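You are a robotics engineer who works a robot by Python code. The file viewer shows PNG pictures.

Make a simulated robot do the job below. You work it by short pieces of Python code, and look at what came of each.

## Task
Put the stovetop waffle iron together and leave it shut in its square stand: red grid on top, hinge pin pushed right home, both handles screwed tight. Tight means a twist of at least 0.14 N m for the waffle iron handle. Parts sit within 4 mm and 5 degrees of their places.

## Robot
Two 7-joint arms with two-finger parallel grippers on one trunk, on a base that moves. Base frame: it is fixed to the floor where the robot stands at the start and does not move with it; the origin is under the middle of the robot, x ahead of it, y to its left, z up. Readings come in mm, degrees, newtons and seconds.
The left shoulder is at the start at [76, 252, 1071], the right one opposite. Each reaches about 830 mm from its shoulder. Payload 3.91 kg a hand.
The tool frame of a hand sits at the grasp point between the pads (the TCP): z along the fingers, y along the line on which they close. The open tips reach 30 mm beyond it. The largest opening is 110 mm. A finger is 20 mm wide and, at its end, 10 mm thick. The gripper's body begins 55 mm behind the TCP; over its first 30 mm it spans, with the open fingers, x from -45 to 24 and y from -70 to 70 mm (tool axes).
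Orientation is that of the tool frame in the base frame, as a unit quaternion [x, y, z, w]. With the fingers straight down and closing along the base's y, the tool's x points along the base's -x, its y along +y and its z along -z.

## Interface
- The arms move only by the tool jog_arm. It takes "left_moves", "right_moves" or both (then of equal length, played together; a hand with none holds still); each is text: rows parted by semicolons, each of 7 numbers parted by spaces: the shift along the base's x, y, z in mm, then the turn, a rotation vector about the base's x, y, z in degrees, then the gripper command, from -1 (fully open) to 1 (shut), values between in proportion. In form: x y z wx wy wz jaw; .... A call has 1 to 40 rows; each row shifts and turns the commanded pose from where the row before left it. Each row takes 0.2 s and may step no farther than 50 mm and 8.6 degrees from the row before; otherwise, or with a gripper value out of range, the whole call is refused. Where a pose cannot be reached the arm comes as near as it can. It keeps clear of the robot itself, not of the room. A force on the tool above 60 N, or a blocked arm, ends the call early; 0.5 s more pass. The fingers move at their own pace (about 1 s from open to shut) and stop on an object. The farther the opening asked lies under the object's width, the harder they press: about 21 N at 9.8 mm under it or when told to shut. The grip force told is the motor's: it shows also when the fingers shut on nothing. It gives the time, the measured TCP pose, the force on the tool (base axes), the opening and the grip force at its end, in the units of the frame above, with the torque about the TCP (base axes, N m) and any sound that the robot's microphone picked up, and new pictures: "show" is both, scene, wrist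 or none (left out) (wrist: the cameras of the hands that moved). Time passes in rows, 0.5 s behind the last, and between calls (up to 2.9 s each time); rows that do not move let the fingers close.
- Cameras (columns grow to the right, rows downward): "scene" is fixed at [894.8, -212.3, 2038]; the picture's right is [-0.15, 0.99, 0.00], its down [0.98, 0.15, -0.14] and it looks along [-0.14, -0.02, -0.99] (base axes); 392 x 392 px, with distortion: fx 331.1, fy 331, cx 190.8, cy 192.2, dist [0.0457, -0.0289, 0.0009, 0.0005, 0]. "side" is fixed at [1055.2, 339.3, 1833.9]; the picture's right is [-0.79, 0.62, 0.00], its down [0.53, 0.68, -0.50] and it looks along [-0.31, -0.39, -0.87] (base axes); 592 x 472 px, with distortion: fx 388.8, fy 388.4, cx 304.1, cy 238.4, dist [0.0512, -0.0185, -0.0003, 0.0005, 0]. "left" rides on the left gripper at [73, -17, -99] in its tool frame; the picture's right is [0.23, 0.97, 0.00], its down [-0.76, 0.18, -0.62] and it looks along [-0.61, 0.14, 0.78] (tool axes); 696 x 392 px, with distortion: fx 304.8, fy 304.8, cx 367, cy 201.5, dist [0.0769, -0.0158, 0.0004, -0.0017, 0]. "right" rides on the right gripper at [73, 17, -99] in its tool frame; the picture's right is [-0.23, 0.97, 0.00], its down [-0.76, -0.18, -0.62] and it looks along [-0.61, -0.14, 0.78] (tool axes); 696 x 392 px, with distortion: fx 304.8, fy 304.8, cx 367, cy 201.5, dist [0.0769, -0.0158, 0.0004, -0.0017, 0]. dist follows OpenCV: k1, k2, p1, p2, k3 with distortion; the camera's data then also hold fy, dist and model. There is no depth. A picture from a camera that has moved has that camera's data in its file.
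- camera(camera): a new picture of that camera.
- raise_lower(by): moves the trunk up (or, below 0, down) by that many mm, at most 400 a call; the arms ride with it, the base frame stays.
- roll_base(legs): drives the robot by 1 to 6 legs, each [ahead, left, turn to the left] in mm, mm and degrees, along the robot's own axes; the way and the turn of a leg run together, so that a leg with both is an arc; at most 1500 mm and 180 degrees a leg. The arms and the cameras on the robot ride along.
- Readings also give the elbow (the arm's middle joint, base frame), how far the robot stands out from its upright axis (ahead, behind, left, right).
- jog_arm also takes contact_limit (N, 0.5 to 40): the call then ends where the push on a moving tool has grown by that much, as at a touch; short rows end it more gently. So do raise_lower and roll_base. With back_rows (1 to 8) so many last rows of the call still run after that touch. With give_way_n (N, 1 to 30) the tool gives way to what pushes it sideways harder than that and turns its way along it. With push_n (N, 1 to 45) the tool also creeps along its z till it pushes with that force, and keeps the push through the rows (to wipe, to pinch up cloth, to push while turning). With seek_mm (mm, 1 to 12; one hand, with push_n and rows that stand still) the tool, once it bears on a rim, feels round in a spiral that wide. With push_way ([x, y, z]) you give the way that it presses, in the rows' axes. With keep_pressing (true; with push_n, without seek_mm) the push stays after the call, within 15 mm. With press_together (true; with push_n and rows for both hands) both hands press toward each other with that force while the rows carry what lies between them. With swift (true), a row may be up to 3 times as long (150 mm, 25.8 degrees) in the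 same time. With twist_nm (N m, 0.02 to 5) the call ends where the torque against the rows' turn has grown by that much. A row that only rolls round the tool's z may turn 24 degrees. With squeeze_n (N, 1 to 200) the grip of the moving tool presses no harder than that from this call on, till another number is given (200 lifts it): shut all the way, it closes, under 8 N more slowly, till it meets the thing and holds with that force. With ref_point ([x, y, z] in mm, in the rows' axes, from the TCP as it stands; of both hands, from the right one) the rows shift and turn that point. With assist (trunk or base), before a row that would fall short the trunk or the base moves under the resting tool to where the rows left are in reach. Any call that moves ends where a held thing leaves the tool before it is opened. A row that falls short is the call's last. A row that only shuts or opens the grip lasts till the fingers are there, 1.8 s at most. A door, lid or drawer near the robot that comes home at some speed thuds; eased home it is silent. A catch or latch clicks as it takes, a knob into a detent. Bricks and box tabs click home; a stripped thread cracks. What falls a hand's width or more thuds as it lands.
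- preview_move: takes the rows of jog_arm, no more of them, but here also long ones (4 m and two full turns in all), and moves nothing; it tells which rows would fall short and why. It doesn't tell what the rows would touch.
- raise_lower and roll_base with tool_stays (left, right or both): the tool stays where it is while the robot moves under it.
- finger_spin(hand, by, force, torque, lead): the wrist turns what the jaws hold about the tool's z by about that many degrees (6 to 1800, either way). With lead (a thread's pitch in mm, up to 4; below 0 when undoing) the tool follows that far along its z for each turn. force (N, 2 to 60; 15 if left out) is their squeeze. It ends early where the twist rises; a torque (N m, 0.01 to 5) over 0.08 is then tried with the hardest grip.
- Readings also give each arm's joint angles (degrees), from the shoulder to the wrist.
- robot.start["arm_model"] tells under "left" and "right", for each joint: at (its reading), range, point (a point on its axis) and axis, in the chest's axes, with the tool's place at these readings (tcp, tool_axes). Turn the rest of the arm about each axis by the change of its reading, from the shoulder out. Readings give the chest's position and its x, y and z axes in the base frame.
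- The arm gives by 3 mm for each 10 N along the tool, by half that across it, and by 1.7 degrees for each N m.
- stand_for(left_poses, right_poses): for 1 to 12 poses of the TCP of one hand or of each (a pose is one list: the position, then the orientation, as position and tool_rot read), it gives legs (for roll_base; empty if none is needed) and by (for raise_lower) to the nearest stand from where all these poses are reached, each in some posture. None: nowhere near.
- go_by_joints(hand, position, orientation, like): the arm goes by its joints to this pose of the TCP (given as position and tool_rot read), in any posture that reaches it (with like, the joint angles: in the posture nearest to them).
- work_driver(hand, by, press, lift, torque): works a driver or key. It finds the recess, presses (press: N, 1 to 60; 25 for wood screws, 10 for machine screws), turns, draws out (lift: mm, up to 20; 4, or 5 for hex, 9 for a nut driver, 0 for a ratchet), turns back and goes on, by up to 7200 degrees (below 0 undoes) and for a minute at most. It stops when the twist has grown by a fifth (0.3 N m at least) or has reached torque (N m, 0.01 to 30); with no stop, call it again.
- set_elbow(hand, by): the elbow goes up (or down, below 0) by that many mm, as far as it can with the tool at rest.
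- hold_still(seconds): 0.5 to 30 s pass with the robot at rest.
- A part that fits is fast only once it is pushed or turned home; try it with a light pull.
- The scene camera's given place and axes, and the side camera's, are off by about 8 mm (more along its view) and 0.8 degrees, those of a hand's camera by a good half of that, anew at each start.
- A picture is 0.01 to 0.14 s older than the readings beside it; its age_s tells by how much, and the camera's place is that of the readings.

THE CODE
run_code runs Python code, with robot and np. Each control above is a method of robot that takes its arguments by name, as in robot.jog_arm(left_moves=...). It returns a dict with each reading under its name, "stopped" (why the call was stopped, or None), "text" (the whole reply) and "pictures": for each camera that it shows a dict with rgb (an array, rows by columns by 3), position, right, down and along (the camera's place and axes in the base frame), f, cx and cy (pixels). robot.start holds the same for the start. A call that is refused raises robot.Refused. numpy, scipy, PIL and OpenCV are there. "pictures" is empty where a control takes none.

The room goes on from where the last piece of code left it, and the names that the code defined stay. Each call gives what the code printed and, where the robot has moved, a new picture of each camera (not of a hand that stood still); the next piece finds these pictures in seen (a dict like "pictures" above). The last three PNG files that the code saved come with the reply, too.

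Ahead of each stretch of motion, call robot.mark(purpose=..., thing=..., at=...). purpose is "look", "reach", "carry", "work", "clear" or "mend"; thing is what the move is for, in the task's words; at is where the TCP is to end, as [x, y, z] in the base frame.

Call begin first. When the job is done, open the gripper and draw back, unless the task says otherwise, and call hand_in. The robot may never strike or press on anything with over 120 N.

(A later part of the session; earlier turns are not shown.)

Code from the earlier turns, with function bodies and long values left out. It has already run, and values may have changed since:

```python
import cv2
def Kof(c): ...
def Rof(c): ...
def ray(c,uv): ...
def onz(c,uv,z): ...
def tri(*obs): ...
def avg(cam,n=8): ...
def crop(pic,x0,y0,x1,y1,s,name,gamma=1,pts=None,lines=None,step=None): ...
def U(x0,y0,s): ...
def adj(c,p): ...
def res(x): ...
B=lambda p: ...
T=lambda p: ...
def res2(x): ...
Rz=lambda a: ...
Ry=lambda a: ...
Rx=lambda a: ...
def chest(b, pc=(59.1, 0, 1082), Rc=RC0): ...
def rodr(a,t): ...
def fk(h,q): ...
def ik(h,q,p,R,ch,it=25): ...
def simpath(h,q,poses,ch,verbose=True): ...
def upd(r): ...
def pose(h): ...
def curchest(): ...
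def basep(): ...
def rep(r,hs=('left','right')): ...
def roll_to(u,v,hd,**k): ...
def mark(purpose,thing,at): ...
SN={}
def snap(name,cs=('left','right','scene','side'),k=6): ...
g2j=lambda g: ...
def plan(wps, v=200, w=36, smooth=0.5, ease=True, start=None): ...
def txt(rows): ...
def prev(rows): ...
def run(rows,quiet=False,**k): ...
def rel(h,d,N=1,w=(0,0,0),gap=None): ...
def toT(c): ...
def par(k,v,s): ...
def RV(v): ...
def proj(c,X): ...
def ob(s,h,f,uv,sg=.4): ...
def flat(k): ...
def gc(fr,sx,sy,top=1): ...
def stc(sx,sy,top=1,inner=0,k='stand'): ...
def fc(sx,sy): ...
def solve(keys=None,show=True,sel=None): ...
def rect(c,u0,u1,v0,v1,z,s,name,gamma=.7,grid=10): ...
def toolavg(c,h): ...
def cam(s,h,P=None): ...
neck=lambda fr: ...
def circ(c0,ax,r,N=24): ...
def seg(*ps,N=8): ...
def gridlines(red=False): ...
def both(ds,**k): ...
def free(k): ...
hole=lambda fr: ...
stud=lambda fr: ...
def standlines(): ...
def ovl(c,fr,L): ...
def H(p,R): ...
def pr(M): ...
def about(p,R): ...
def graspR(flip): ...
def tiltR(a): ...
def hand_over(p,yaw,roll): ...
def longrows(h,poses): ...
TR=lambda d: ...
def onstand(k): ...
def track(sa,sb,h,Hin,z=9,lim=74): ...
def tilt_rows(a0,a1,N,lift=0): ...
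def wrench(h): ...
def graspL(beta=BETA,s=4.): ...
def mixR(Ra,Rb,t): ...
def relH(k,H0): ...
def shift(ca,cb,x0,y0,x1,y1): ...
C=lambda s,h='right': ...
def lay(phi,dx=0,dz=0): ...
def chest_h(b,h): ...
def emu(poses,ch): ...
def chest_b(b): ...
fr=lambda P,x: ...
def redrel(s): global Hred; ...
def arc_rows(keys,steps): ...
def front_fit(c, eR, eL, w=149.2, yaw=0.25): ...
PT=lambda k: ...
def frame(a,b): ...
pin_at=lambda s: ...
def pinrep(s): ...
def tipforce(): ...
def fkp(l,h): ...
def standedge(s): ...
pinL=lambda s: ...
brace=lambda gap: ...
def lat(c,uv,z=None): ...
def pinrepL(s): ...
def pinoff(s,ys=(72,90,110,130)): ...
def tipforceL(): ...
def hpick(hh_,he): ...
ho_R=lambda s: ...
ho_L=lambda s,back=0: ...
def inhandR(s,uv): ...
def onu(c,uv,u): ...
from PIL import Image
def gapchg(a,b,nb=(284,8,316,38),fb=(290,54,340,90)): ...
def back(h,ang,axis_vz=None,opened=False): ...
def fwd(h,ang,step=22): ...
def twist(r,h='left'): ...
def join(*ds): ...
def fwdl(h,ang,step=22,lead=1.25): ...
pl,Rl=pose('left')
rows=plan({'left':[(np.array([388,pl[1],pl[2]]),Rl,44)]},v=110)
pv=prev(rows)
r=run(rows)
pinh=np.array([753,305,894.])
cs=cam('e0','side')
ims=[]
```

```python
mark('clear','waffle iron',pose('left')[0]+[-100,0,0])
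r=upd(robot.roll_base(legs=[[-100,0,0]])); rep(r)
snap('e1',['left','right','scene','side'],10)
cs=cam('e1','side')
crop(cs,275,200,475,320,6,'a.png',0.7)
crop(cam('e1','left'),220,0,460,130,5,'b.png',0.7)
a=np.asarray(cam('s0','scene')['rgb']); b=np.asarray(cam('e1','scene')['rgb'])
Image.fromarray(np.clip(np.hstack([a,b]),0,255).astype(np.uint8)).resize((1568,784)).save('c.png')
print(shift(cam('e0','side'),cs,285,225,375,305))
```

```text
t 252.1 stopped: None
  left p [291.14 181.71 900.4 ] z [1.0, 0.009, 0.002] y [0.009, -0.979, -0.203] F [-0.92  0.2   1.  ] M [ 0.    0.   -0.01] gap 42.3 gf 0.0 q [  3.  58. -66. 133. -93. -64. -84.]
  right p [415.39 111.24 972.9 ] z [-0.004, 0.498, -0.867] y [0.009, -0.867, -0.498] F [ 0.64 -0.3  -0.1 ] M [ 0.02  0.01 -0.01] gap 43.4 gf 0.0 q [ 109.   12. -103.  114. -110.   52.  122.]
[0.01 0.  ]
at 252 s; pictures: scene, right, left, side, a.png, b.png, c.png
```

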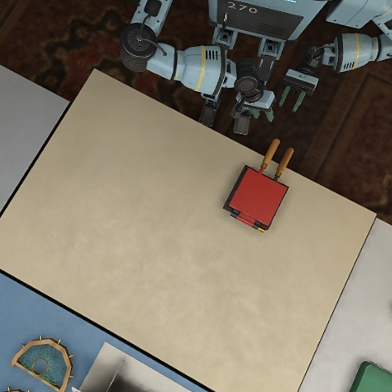

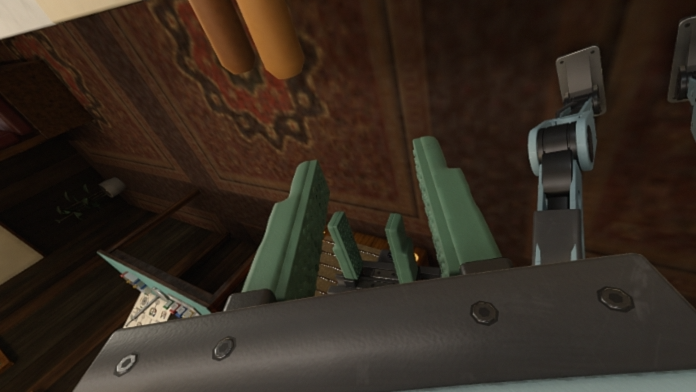

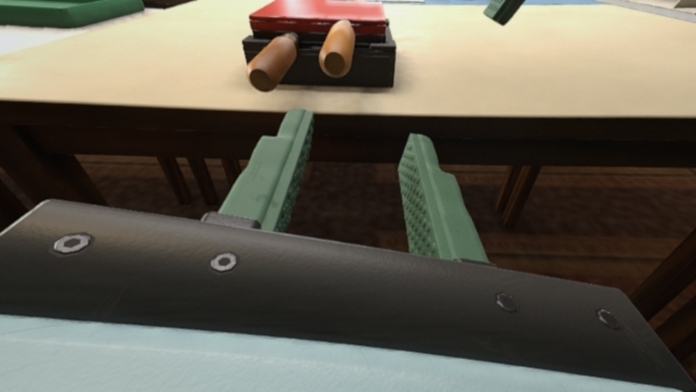

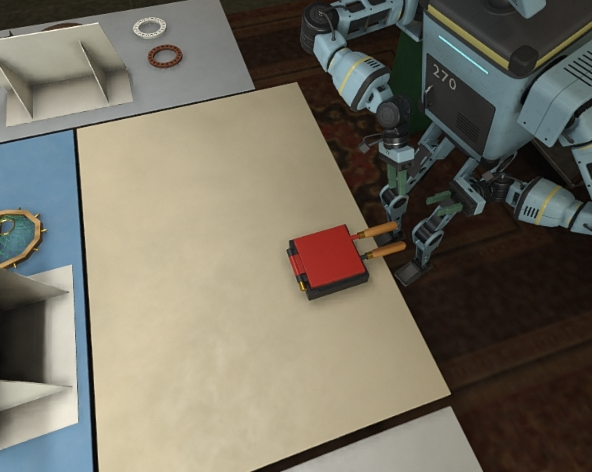

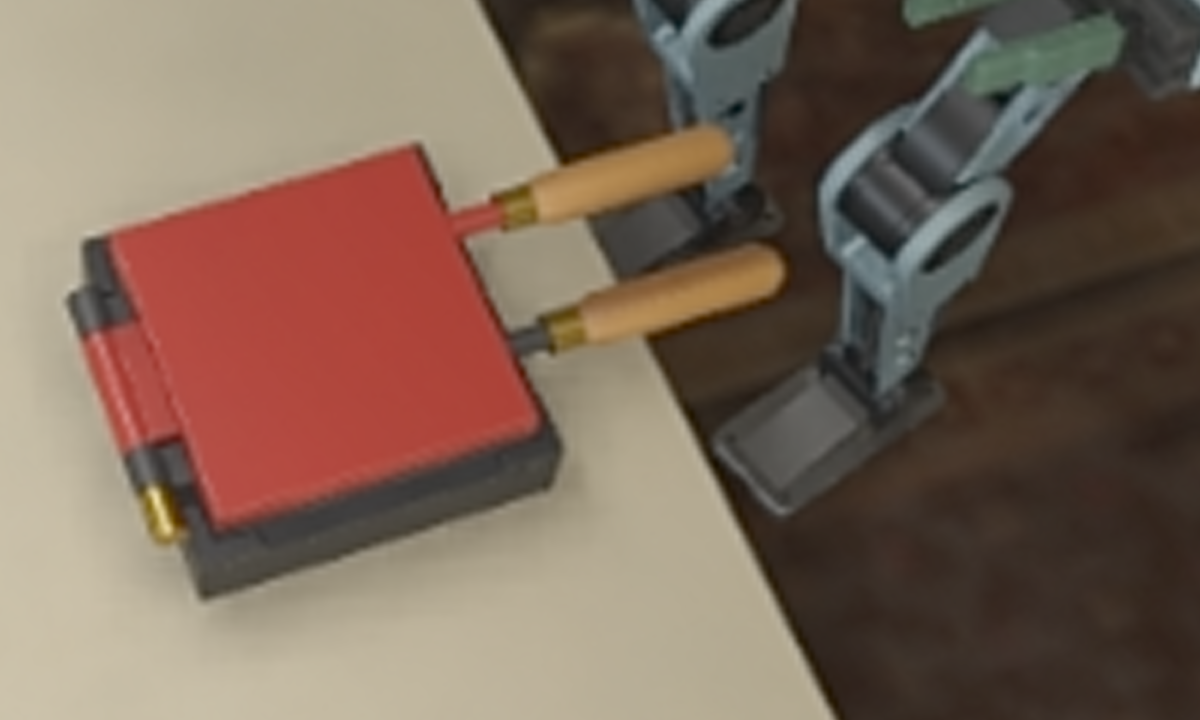

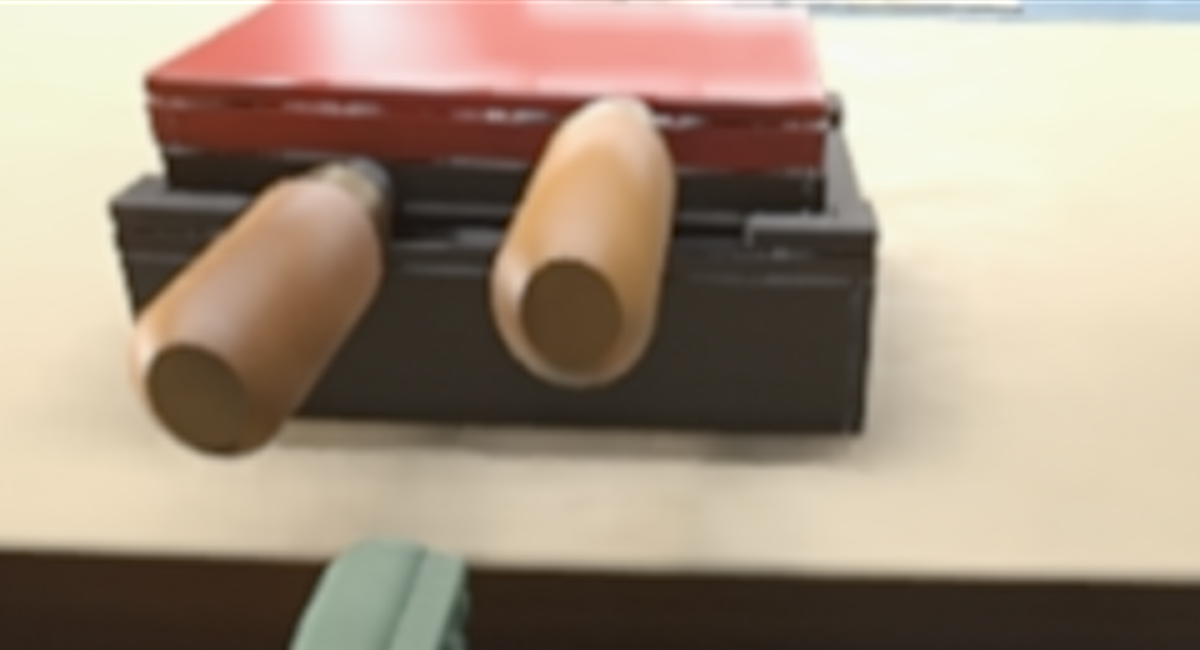

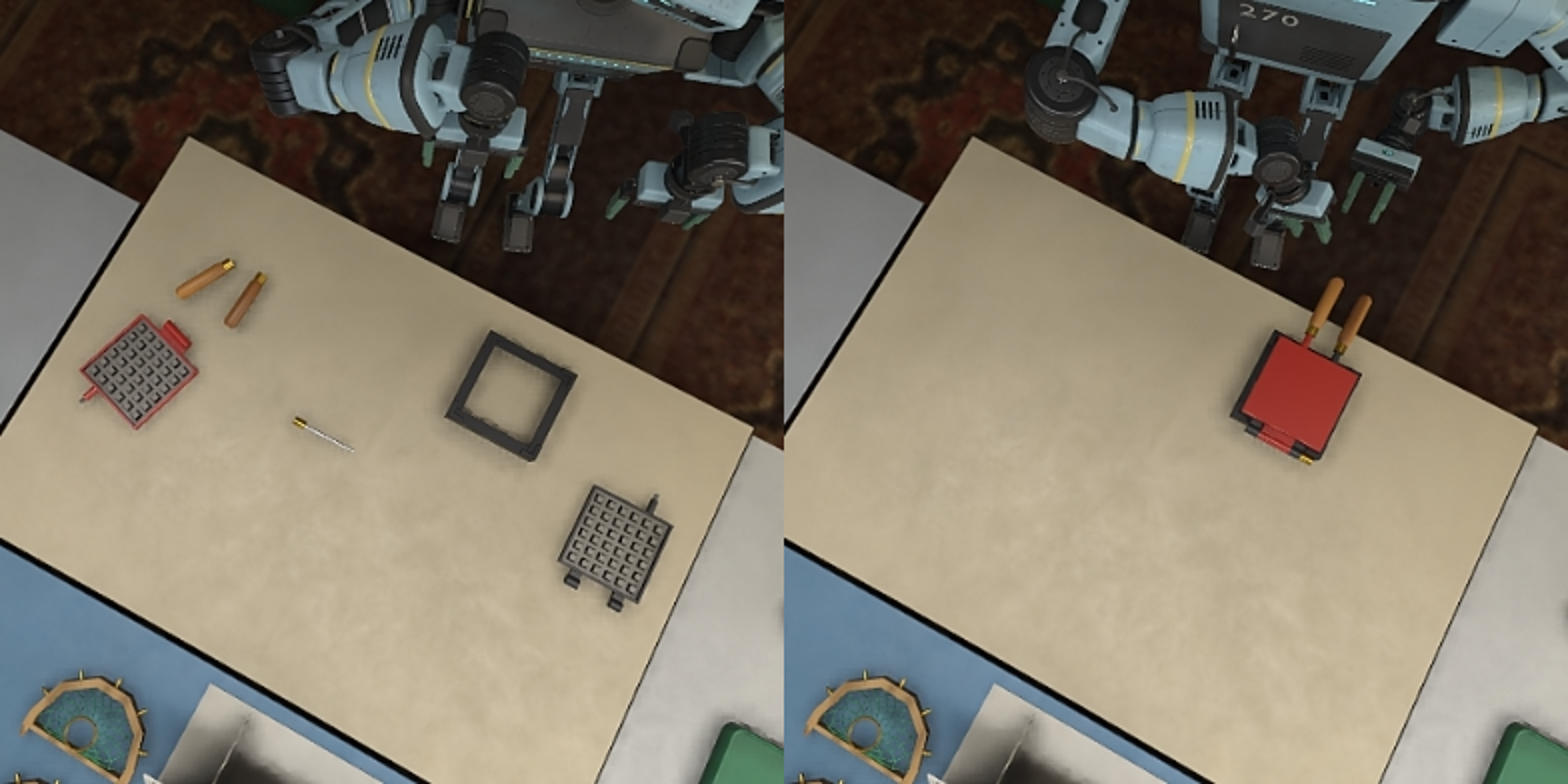

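Request:
hand_in()

```text
Handed in.
```

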